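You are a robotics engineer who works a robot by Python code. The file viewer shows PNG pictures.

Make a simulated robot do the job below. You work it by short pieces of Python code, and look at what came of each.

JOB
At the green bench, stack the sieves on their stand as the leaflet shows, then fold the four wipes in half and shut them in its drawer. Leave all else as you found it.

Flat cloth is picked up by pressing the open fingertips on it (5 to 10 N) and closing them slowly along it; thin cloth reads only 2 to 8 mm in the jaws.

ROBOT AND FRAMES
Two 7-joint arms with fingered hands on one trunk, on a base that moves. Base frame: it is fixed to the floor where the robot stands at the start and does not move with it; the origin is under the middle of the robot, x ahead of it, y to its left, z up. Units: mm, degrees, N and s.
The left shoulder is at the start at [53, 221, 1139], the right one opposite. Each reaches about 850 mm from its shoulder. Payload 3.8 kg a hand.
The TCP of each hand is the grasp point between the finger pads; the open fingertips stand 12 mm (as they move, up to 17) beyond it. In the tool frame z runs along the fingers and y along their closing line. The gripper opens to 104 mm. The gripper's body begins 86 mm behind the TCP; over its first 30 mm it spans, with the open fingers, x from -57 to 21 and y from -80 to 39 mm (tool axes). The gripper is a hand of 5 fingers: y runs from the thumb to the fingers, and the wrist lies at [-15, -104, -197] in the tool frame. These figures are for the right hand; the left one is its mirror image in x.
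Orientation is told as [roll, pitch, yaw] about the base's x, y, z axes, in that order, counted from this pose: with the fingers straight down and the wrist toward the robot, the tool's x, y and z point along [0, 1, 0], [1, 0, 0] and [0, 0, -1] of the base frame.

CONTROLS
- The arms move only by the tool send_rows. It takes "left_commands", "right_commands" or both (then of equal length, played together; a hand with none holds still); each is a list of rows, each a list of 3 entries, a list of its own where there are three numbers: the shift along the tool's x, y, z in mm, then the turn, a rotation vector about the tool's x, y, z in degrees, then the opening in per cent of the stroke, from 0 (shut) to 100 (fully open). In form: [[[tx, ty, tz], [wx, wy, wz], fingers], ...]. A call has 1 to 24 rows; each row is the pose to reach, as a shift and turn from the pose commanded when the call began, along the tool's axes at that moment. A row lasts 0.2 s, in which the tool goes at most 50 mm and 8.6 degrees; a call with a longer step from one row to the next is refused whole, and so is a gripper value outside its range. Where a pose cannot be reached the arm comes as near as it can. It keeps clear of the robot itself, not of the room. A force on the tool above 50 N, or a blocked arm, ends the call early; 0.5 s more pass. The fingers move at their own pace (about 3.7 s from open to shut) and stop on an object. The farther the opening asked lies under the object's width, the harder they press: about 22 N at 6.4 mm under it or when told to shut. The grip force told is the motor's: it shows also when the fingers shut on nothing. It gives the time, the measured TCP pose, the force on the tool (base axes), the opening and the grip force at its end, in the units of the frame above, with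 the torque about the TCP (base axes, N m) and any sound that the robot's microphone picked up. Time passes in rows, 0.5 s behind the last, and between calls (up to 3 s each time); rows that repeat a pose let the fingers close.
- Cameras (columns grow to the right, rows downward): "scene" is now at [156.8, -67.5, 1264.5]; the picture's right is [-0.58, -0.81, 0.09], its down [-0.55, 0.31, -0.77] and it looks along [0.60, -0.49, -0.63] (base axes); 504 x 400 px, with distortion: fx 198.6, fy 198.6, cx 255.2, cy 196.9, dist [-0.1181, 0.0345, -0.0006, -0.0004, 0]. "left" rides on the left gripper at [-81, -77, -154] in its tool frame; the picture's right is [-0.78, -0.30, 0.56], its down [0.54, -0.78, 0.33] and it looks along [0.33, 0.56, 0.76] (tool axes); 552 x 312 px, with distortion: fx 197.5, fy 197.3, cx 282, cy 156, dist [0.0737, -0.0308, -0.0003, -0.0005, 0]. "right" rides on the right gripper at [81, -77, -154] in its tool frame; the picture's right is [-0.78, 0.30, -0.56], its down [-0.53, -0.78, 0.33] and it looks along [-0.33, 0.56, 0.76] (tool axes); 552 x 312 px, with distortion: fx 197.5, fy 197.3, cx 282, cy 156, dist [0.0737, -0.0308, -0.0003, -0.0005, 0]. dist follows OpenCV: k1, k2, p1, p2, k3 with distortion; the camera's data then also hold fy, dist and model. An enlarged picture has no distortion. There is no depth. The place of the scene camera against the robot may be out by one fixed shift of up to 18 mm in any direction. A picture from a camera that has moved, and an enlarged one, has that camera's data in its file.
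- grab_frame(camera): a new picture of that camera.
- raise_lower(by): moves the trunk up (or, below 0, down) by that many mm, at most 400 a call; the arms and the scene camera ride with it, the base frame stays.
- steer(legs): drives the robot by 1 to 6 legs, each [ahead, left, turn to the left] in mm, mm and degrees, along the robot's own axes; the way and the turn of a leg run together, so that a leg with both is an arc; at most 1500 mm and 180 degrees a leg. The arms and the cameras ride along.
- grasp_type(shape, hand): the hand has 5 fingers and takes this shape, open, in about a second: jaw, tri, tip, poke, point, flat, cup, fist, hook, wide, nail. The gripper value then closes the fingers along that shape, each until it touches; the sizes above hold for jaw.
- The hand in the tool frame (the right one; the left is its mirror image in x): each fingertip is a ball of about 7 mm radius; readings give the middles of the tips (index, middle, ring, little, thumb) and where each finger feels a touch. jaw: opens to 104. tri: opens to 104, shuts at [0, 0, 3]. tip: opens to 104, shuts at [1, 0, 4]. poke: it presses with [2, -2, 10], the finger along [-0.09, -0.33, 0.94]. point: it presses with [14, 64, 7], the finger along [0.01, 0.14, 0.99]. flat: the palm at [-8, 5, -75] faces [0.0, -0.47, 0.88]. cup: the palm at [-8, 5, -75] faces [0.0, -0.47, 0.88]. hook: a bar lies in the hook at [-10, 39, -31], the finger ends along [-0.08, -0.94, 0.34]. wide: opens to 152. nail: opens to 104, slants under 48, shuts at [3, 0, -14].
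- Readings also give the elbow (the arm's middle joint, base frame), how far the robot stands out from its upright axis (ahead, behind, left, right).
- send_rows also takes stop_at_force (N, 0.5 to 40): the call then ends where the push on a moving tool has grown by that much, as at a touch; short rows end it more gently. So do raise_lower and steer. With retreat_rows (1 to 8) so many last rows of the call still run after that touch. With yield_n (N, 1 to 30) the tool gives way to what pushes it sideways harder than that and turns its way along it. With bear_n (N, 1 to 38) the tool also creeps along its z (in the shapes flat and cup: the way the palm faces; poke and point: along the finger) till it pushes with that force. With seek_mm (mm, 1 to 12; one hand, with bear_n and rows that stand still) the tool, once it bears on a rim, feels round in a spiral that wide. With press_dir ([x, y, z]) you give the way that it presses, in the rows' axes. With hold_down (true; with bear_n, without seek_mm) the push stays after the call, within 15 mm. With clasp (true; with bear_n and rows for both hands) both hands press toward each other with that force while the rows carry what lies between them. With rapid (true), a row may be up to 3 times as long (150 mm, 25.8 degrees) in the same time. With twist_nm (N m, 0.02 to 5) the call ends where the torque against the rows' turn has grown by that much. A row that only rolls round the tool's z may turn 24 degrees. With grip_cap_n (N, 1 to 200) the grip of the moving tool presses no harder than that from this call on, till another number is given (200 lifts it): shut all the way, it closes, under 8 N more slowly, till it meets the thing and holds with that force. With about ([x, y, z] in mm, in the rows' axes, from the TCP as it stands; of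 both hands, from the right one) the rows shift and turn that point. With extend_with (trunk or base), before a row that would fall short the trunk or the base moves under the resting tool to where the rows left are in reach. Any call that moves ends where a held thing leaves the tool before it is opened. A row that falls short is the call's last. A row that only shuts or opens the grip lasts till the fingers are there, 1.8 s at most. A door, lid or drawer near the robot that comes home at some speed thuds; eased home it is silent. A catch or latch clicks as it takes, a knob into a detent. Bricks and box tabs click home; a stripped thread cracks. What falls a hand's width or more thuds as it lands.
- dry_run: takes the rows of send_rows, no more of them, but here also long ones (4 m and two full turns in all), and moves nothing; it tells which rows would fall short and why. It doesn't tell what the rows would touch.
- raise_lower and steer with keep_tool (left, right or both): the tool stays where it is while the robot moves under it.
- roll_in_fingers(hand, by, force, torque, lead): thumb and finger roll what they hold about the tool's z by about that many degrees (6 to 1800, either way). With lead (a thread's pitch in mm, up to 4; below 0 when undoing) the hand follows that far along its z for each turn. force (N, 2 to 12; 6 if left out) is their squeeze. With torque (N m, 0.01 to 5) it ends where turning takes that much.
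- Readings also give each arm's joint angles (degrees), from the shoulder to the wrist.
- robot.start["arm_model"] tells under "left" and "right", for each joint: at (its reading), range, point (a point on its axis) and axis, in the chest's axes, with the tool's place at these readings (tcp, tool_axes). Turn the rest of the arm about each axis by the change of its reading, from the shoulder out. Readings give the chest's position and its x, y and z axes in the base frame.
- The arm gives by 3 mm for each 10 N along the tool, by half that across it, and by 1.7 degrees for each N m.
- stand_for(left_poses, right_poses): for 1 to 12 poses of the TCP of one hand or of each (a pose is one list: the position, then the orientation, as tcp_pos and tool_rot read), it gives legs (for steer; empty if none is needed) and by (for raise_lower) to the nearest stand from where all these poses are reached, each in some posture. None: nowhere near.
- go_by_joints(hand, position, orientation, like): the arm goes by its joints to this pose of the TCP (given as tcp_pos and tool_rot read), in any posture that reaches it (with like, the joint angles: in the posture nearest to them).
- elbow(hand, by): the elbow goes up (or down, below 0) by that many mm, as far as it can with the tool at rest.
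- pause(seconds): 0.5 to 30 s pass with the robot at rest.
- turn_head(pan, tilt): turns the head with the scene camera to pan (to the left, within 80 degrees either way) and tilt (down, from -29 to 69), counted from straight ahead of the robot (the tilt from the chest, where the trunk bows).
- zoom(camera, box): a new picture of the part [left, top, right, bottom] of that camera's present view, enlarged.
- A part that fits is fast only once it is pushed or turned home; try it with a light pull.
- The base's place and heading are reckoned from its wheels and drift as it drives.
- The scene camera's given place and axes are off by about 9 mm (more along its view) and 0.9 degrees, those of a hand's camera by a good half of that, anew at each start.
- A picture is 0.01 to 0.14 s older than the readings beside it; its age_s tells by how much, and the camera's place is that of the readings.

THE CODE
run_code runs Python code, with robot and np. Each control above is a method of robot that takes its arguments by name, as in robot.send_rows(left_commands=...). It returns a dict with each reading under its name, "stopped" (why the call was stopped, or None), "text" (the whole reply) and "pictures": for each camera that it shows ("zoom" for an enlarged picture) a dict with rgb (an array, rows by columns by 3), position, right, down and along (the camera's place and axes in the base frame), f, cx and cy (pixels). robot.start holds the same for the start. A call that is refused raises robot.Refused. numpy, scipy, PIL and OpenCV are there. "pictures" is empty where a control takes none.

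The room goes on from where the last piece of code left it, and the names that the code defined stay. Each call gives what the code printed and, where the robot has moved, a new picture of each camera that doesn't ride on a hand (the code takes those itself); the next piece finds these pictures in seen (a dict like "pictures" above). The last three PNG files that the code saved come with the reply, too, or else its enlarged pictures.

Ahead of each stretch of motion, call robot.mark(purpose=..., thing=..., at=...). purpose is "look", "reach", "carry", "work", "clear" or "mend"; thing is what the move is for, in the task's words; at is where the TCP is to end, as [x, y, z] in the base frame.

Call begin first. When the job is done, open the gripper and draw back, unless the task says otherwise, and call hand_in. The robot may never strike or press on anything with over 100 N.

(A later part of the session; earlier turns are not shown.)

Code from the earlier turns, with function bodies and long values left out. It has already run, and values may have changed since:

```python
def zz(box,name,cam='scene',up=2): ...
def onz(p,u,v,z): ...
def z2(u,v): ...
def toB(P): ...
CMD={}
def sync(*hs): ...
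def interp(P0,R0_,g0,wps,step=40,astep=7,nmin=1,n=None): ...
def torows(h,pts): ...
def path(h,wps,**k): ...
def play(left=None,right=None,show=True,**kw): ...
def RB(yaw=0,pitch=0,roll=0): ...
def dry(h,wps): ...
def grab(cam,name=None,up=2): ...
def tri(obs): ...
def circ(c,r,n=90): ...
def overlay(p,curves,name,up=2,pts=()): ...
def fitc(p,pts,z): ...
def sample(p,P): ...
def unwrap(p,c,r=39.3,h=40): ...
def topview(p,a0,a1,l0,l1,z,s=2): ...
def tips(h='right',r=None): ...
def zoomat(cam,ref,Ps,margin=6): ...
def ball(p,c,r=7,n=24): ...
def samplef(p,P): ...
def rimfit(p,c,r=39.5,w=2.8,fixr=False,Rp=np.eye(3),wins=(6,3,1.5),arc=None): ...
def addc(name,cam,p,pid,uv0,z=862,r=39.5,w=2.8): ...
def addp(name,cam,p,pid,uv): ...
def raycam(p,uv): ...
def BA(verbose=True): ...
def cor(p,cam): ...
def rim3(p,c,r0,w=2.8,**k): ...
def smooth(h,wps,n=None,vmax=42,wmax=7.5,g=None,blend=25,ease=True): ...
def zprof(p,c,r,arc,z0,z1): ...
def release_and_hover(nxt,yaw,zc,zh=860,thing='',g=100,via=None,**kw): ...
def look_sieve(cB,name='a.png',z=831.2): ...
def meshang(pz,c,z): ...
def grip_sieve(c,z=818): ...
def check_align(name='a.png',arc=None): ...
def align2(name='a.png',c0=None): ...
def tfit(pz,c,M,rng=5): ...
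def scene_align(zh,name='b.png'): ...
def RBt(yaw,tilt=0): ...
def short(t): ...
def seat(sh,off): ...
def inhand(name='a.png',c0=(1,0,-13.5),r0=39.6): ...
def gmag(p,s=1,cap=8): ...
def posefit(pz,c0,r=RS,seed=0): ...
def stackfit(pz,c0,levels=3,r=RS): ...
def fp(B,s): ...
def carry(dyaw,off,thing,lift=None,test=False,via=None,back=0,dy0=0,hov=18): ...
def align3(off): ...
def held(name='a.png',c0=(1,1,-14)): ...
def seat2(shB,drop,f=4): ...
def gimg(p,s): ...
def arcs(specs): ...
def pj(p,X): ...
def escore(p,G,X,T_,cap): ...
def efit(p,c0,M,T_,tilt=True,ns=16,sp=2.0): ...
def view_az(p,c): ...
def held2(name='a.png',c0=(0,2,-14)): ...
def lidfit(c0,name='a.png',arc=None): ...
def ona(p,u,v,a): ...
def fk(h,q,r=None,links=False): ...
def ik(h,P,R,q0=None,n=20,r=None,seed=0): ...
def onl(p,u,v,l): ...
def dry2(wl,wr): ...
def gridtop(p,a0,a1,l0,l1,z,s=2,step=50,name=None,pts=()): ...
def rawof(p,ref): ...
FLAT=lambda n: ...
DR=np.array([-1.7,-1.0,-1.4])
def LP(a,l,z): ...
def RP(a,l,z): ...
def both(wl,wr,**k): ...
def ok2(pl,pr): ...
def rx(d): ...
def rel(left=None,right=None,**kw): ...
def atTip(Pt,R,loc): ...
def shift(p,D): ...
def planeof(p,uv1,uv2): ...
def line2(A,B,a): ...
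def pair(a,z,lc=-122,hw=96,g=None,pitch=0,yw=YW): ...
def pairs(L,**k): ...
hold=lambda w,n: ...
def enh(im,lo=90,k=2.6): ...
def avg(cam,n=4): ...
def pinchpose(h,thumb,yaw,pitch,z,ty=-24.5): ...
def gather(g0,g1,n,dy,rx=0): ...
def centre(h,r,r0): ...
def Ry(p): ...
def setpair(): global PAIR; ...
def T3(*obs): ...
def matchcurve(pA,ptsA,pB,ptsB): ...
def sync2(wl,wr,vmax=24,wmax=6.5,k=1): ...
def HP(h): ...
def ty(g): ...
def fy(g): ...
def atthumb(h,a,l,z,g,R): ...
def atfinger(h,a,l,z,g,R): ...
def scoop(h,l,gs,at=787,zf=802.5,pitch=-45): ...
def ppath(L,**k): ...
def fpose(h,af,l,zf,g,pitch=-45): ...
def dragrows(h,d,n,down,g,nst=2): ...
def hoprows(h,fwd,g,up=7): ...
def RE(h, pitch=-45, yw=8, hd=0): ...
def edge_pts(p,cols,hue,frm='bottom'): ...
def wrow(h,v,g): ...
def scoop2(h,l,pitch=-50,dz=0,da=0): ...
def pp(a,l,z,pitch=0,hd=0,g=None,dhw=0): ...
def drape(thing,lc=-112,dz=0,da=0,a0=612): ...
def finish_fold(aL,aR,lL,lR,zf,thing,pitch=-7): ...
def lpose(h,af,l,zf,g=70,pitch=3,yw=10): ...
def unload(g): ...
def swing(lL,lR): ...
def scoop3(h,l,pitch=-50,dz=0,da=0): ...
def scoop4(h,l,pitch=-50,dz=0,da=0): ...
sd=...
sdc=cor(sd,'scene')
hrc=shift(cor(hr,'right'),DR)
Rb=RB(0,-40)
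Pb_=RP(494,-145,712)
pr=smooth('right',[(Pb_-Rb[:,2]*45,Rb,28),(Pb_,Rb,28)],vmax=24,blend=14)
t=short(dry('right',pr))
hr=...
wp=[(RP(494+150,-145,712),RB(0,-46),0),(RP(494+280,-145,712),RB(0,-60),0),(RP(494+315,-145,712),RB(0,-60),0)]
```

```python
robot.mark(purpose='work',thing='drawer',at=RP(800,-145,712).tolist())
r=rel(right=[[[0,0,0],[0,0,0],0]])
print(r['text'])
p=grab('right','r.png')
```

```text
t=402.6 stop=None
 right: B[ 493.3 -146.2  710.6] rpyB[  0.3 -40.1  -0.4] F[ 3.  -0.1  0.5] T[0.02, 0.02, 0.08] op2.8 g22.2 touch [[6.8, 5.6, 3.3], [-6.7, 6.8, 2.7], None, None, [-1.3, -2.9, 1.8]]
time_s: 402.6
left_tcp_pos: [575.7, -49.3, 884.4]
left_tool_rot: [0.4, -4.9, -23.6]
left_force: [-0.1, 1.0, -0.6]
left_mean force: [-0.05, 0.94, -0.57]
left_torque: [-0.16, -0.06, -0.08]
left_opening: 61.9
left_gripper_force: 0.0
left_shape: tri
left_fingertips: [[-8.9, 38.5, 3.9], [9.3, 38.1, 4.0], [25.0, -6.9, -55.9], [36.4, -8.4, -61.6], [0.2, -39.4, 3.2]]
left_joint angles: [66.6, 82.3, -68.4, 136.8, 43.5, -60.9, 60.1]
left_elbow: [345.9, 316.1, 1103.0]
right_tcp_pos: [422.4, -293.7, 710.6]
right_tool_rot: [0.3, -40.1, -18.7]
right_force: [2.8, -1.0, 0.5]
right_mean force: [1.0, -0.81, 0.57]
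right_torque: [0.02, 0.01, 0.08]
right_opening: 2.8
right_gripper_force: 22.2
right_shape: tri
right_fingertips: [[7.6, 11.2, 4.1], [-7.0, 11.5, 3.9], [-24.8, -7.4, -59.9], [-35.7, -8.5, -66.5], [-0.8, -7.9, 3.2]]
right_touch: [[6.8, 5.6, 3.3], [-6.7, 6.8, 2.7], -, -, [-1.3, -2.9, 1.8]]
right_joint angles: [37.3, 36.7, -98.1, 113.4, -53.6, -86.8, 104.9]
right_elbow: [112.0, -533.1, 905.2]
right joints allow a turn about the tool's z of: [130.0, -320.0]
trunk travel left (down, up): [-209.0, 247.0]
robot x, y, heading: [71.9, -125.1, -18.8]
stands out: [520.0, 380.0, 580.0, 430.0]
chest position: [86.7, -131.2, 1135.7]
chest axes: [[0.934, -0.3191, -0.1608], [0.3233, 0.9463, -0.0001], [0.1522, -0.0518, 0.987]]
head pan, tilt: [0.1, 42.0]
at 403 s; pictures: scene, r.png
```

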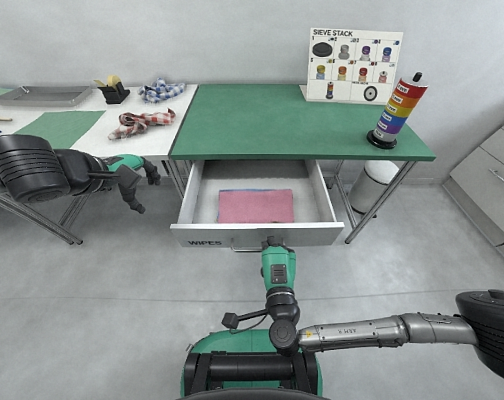

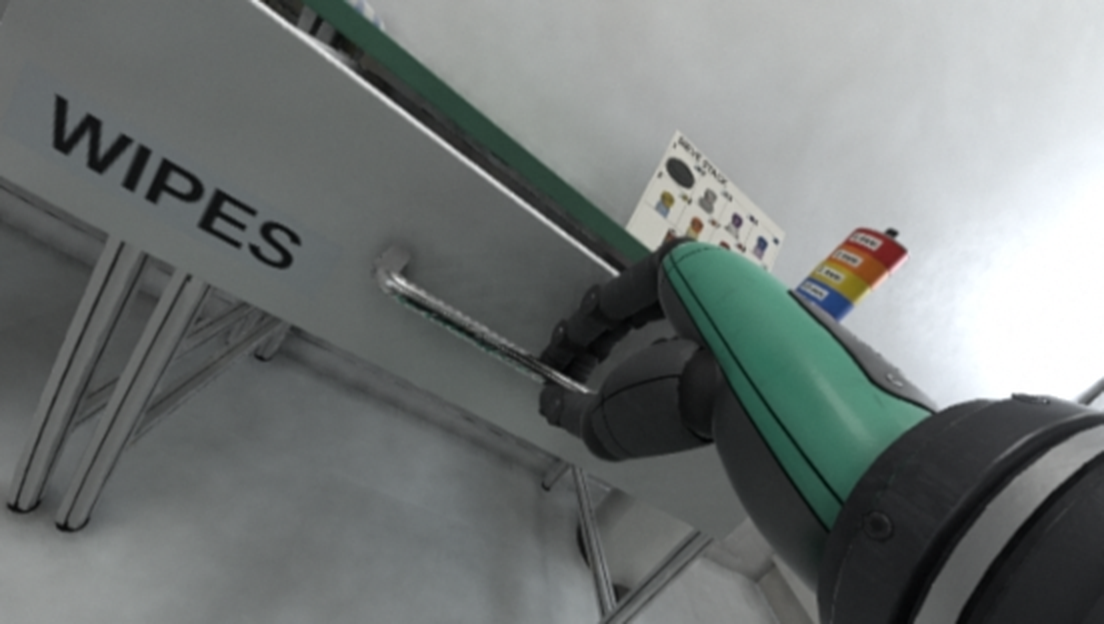

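```python
rows=smooth('right',[(RP(494+150,-145,712),RB(0,-50),0),(RP(494+272,-145,712),RB(0,-60),0)],vmax=20,blend=12)
print(len(rows),short(dry('right',rows)))
r=play(right=rows)
p=grab('right','r.png'); p=zz([150,120,380,280],'z.png')
```

```text
15 ok
t=406.0 stop=None
 right: B[ 759.  -146.3  703.4] rpyB[ -1.1 -59.2   1.3] F[-7.4 -1.4 -4.8] T[0.03, -0.14, 0.02] op1.4 g21.8 q[52.4, 12.4, -92.3, 53.8, -63.4, -64.1, 133.1] elB[ 358.8 -355.3  916.1]
  >> right_touch: [-, -, -, -, [-0.8, -4.0, -6.2]] | right joints allow a turn about the tool's z of: [90.0, -130.0]
at 406 s; pictures: scene, r.png, z.png
```

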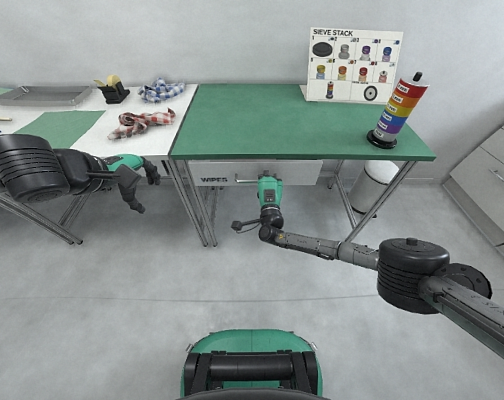

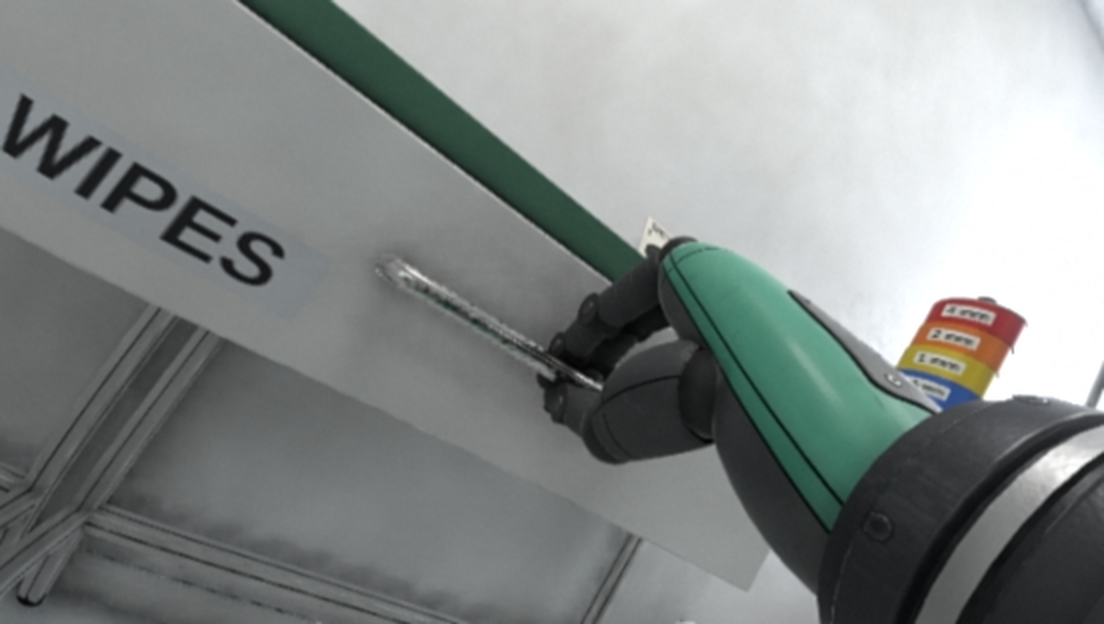

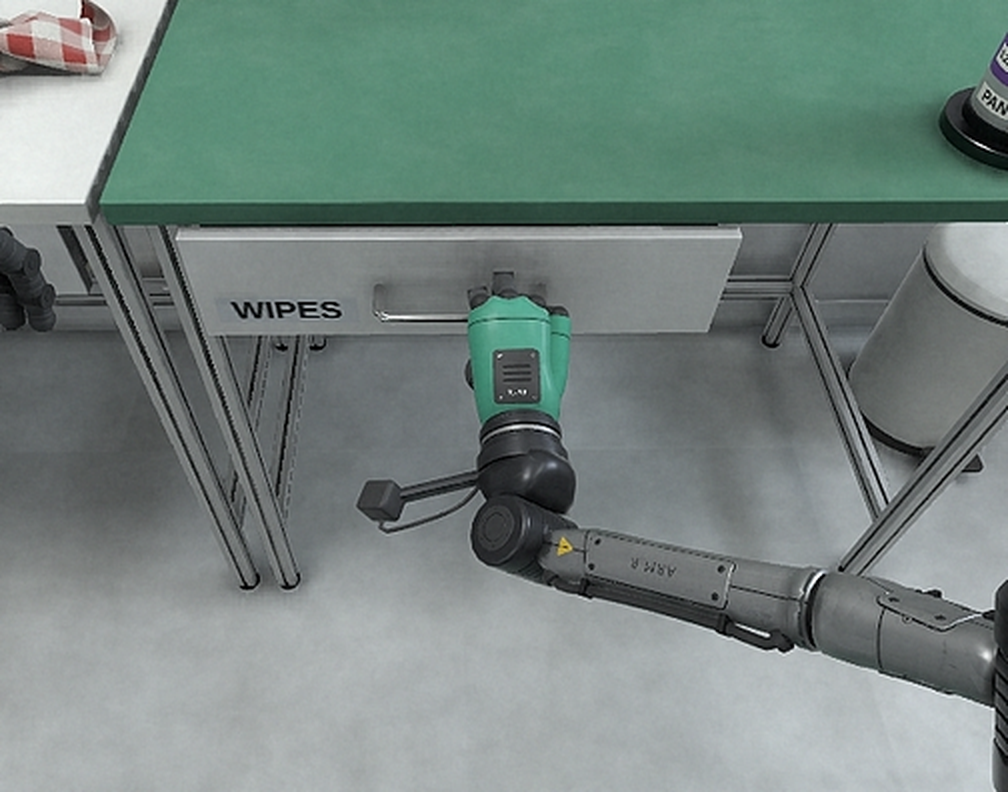

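```python
rows=[wrow('right',[d,0,0],0) for d in [5,10,15,20,25,30,35,39,43,47,51,55,59,63,67]]
print(robot.dry_run(right_commands=rows)['text'][:200])
r=rel(right=rows,stop_at_force=11)
print([l for l in r['text'].split('\n') if not l.startswith(('left_','chest','head'))])
p=grab('right','r.png'); p=zz([150,120,380,280],'z.png')
```

```text
right hand would fall short: row 15 (row 15: the arm is stretched; short by 5.0 mm and 0.0 degrees; the last pose is in reach with the trunk moved by -50.0 mm; with extend_with the robot looks for a p
t=409.9 stop=stopped in row 15 (right hand): the held thing left the tool; the commanded pose is now the measured one
 right: B[ 818.5 -145.3  702.8] rpyB[ -0.1 -59.7   0.2] F[-2.2 -0.6 -2.1] T[-0.0, -0.06, 0.07] op3.1 g3.1 touch [None, None, None, None, [0.1, -9.0, -18.5]]
['time_s: 409.9', 'right_tcp_pos: [731.5, -395.0, 702.8]', 'right_tool_rot: [-0.1, -59.7, -18.1]', 'right_force: [-2.3, 0.1, -2.1]', 'right_torque: [-0.02, -0.06, 0.07]', 'right_opening: 3.1', 'right_gripper_force: 3.1', 'right_shape: tri', 'right_fingertips: [[9.8, 6.1, 3.9], [-8.7, 6.1, 1.8], [-24.7, -4.2, -67.2], [-36.7, -5.3, -71.9], [0.1, -6.6, 2.5]]', 'right_touch: [-, -, -, -, [0.1, -9.0, -18.5]]', 'right_joint angles: [55.7, -11.5, -97.2, 6.8, -69.3, -53.1, 157.6]', 'right_elbow: [271.1, -335.9, 934.0]', 'right hand out of reach, approached as far as the arm can: row 15 (row 15: the arm is stretched; short by 5.0 mm and 0.0 degrees)', "right joints allow a turn about the tool's z of: [0.0, 0.0]", 'trunk travel left (down, up): [-209.0, 247.0]', 'robot x, y, heading: [72.2, -125.2, -18.8]', 'stands out: [730.0, 380.0, 580.0, 360.0]', 'heard: click', 'stopped in row 15 (right hand): the held thing left the tool; the commanded pose is now the measured one']
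at 410 s; pictures: scene, r.png, z.png
```

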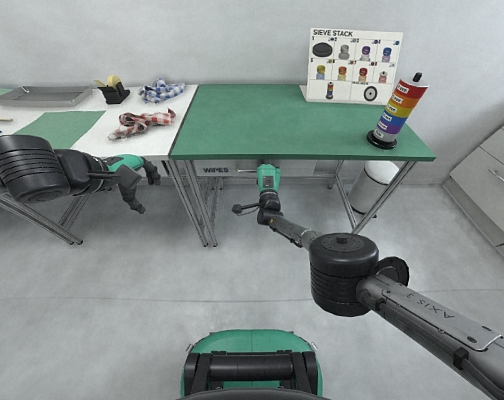

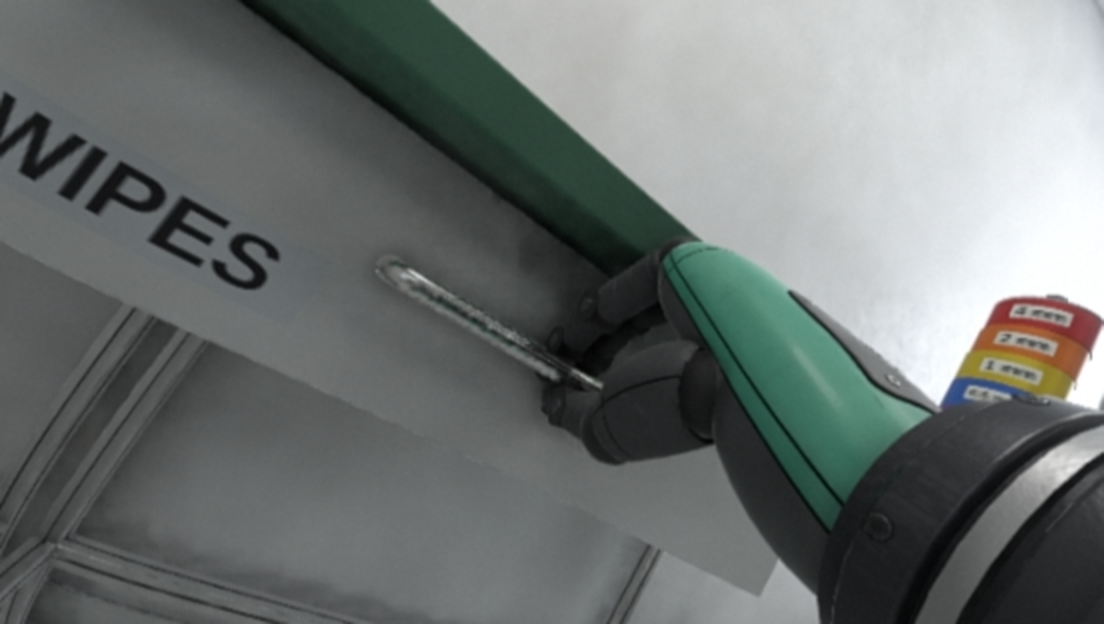

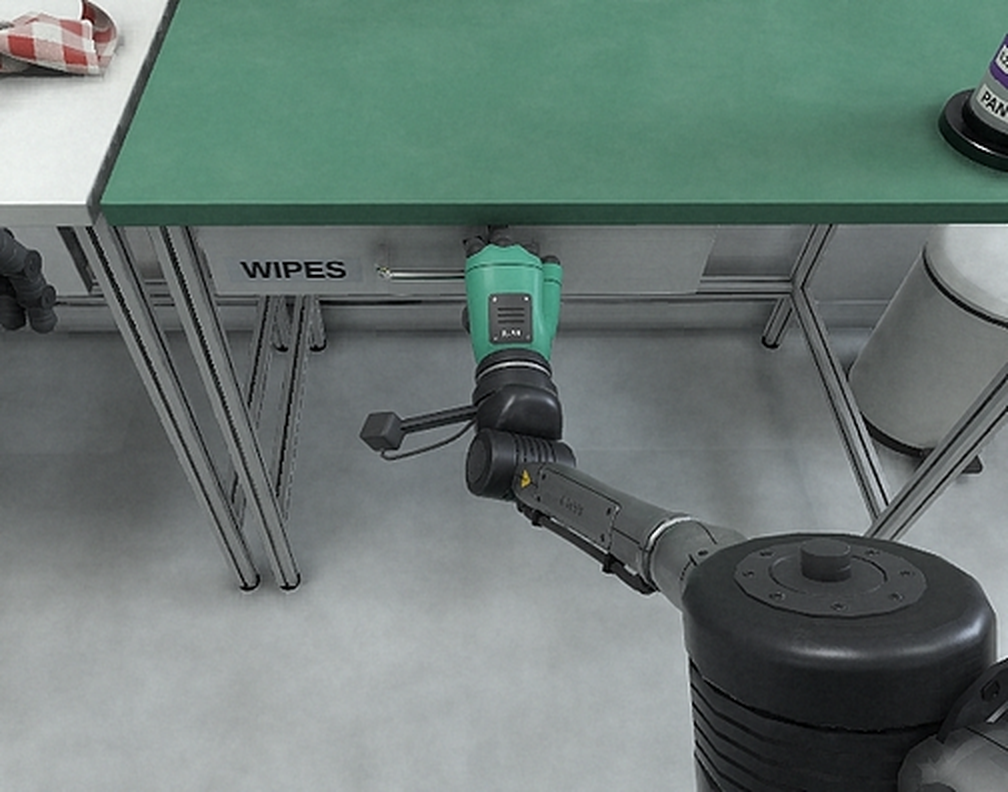

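```python
end=RP(590,-230,790)
robot.mark(purpose='clear',thing='drawer',at=end.tolist())
rows=[[[0,0,-1.5],[0,0,0],30],[[0,-0.5,-3.5],[0,0,0],30],[[0,-1,-6],[0,0,0],30],[[0,-1.5,-8.5],[0,0,0],30],[[0,-2,-11],[0,0,0],30],[[0,-2.5,-15],[0,0,0],30]]+[[[0,-3,-z],[0,0,0],30] for z in (20,25,30,35,40,45)]
r=rel(right=rows,stop_at_force=6)
print([l for l in r['text'].split('\n') if l.startswith(('heard','stopped','right_fingertips'))])
p=grab('right','r.png'); p=zz([150,120,380,280],'z.png')
```

```text
t=411.0 stop=stopped in row 3 (right hand): the force on the tool changed by as much as was asked; the commanded pose now lies on the row's line, as far along as the tool got
 right: B[ 815.3 -144.9  698.8] rpyB[  0.2 -59.4   0.1] F[ -3.5   2.3 -15.1] T[-0.03, -0.11, 0.02] op30.1 g0.0 touch [[4.1, 20.2, 10.9], [-9.5, 49.5, -55.1], None, None, None]
['right_fingertips: [[7.8, 20.6, 2.7], [-9.2, 18.7, 4.4], [-24.8, -7.2, -56.1], [-36.8, -8.7, -62.5], [0.0, -24.0, 2.7]]', "stopped in row 3 (right hand): the force on the tool changed by as much as was asked; the commanded pose now lies on the row's line, as far along as the tool got"]
at 411 s; pictures: scene, r.png, z.png
```

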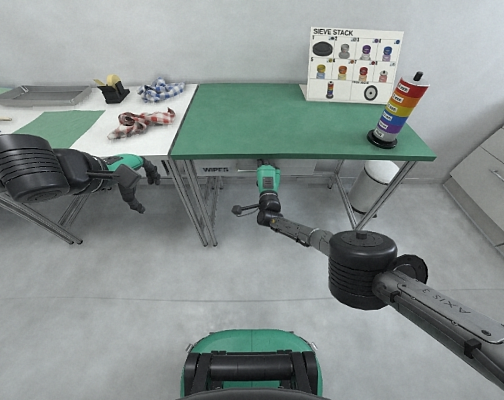

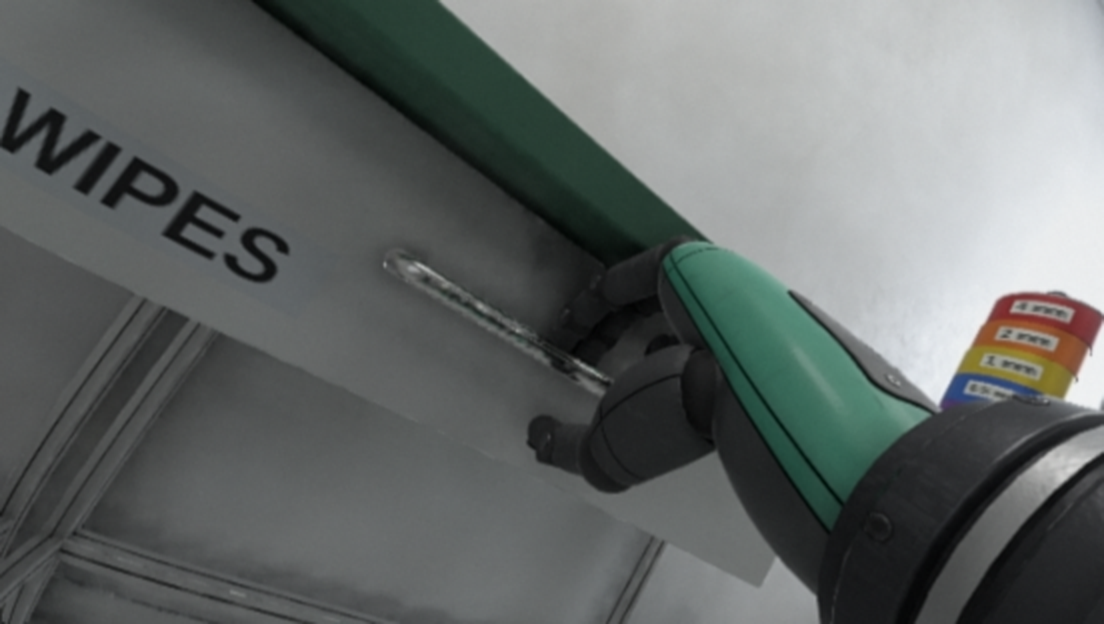

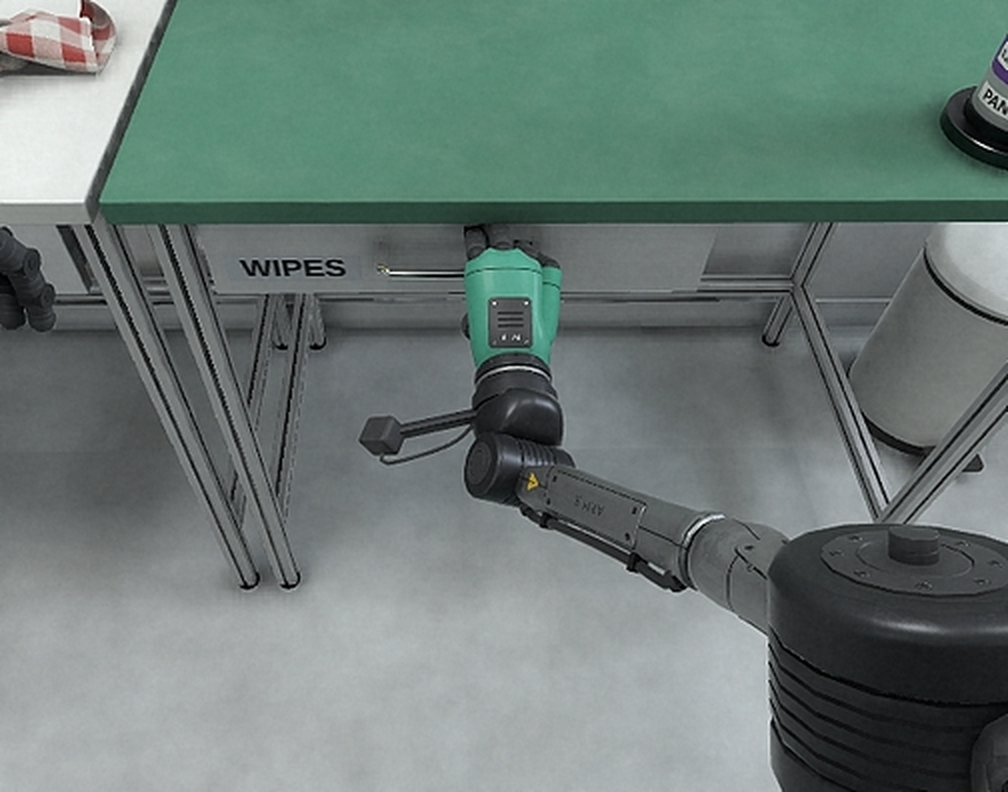

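```python
rows=[[[0,-5,-1],[0,0,0],30],[[0,-9,-4],[0,0,0],30],[[0,-10,-9],[0,0,0],30],[[0,-9.5,-15],[0,0,0],30],[[0,-8.5,-22],[0,0,0],30],[[0,-8.5,-30],[0,0,0],30],[[0,-11,-40],[0,0,0],30],[[0,-17,-54],[0,0,0],30],[[0,-26,-72],[0,0,0],30],[[0,-34,-88],[0,0,0],30]]
r=rel(right=rows)
print([l for l in r['text'].split('\n') if l.startswith(('heard','stopped','right_fingertips'))])
p=grab('right','r.png'); p=zz([150,120,380,280],'z.png')
```

```text
t=413.5 stop=None
 right: B[ 724.  -145.3  719.8] rpyB[  0.1 -59.6   0. ] F[ 0.  -0.1  0.1] T[0.0, 0.05, 0.03] op31.1 g0.1 touch None
['right_fingertips: [[8.8, 22.6, 4.2], [-9.0, 22.7, 4.0], [-24.5, -6.8, -55.2], [-35.8, -8.0, -61.9], [0.2, -22.7, 3.3]]']
at 413 s; pictures: scene, r.png, z.png
```

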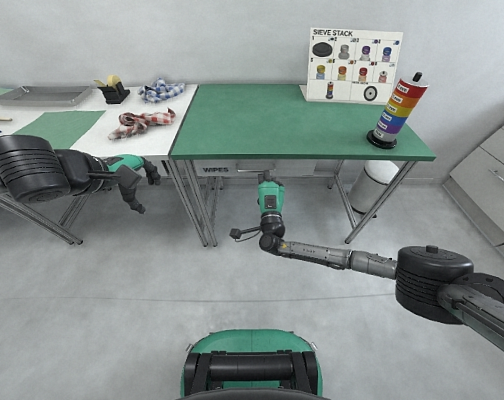

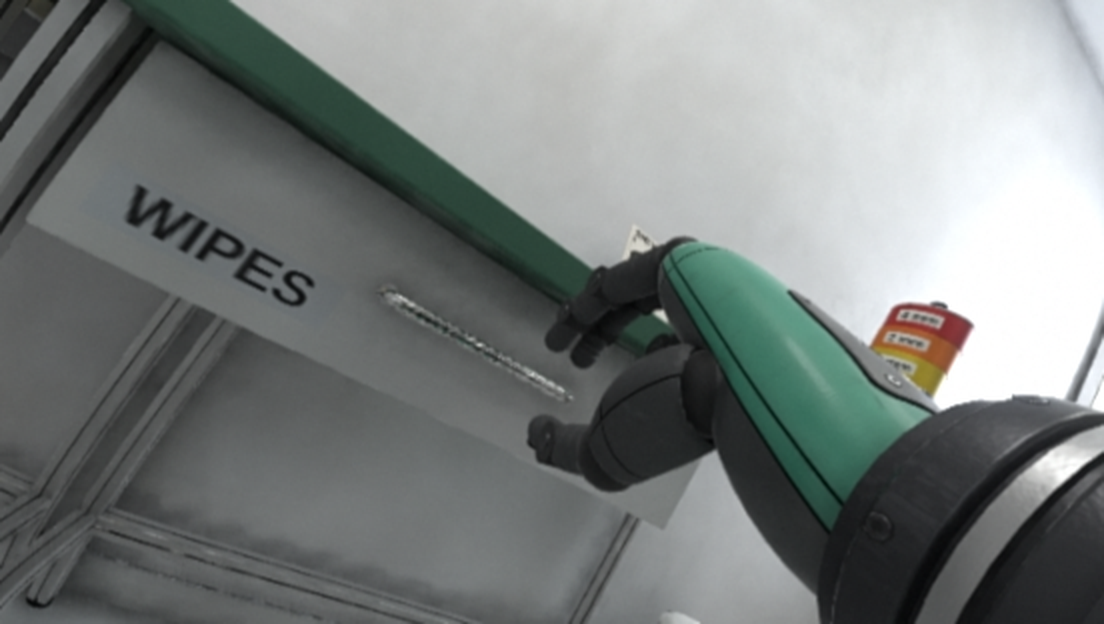

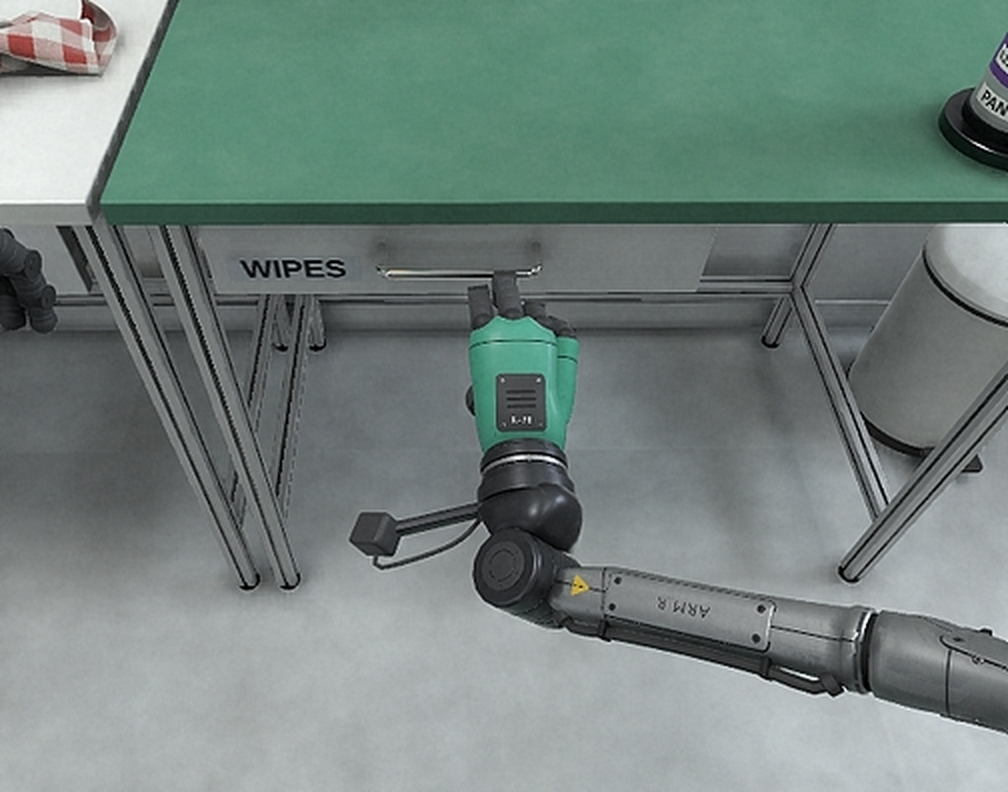

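```python
end=RP(560,-250,820)
robot.mark(purpose='clear',thing='drawer',at=end.tolist())
rows=smooth('right',[(RP(650,-165,745),RB(5,-50),100),(end,RB(15,-30),100)],vmax=32,blend=25)
print(len(rows),short(dry('right',rows)))
lrows=[(CMD['left'][0],CMD['left'][1],100)]*len(rows)
if short(dry('right',rows))=='ok':
    r=play(left=lrows,right=rows)
p=zz([150,70,450,260],'z.png'); p=zz([290,15,450,165],'z2.png')
```

```text
9 ok
t=415.6 stop=None
 left: B[562.  134.1 883.9] rpyB[ 0.4 -4.9 -5.3] F[ 0.1  0.8 -0.3] T[-0.09, -0.03, -0.08] op102.9 g0.0 q[66.6, 82.3, -68.3, 136.8, 43.5, -60.9, 60.1] elB[ 229.2  408.8 1102.3]
 right: B[ 558.2 -250.5  818. ] rpyB[ -0.2 -30.2  15.2] F[ 0.  -0.1  0.1] T[0.02, 0.04, 0.02] op96.9 g0.1 q[57.9, 73.0, -90.0, 135.6, -22.7, -49.9, 94.2] elB[ 243.5 -590.1 1054.1]
  >> left joints allow a turn about the tool's z of: [220.0, -110.0] | right joints allow a turn about the tool's z of: [90.0, -40.0]
at 416 s; pictures: scene, z.png, z2.png
```

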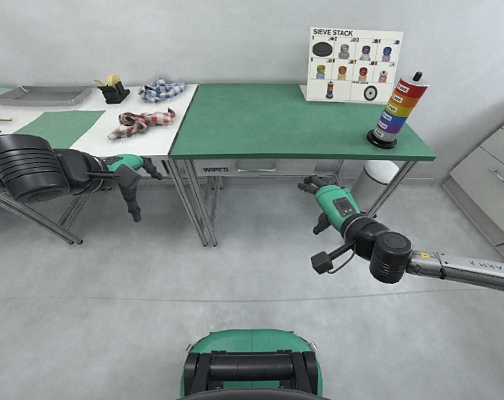

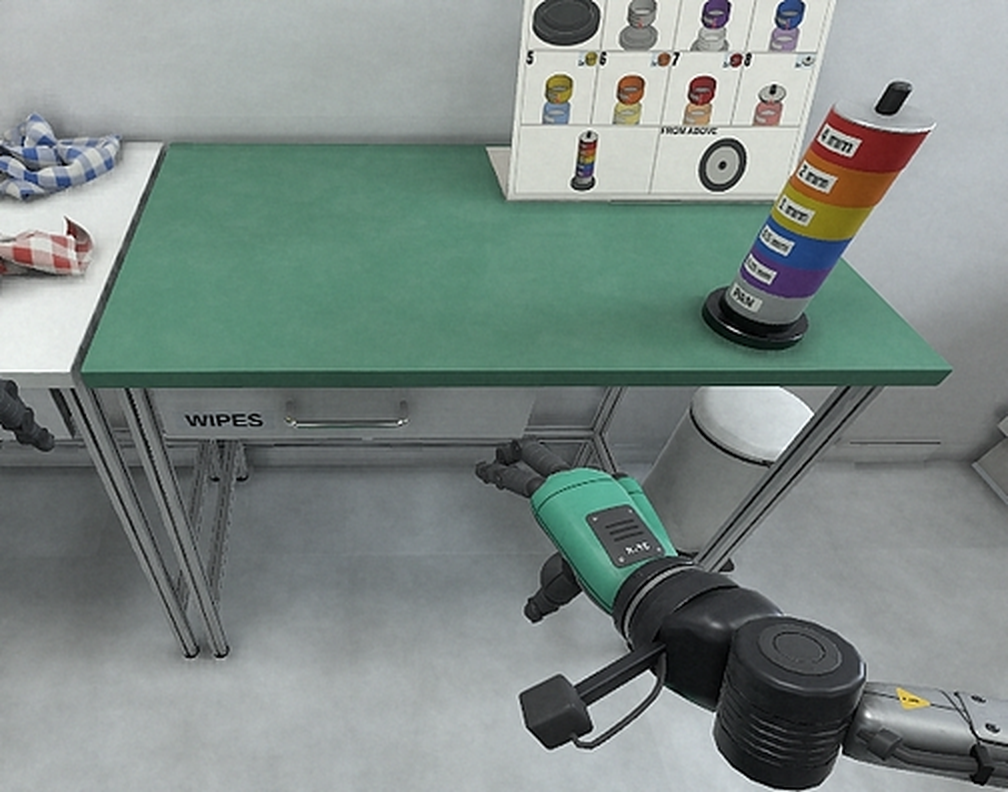

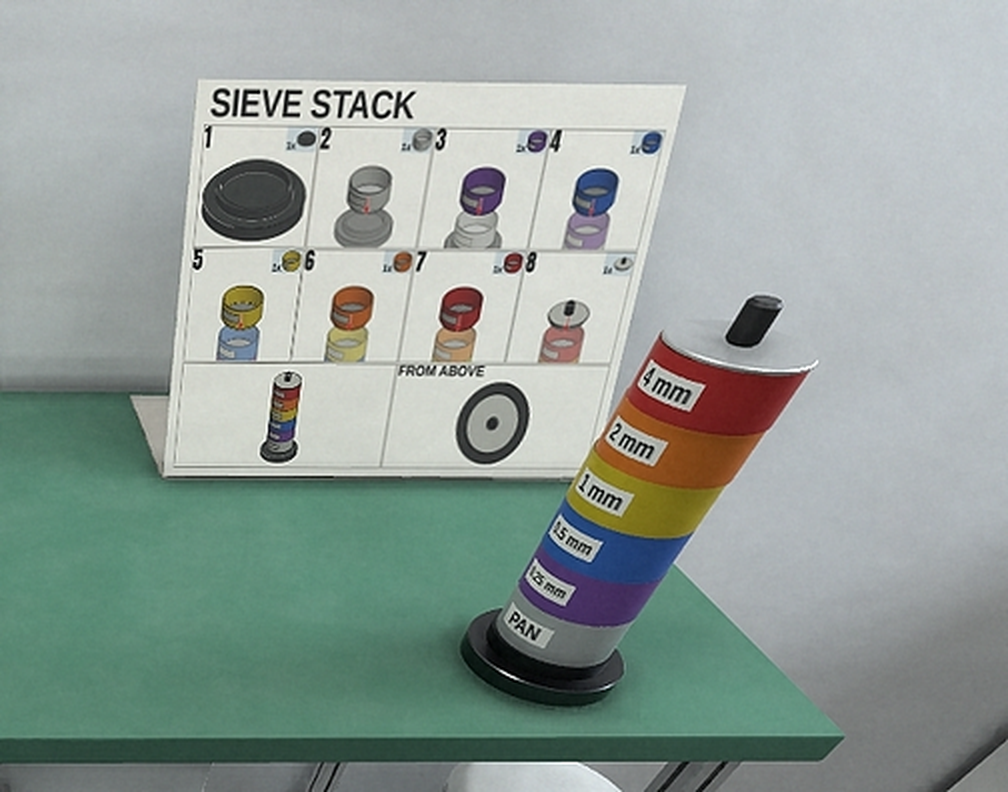

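Request:
hand_in()

```text
Handed in.
```

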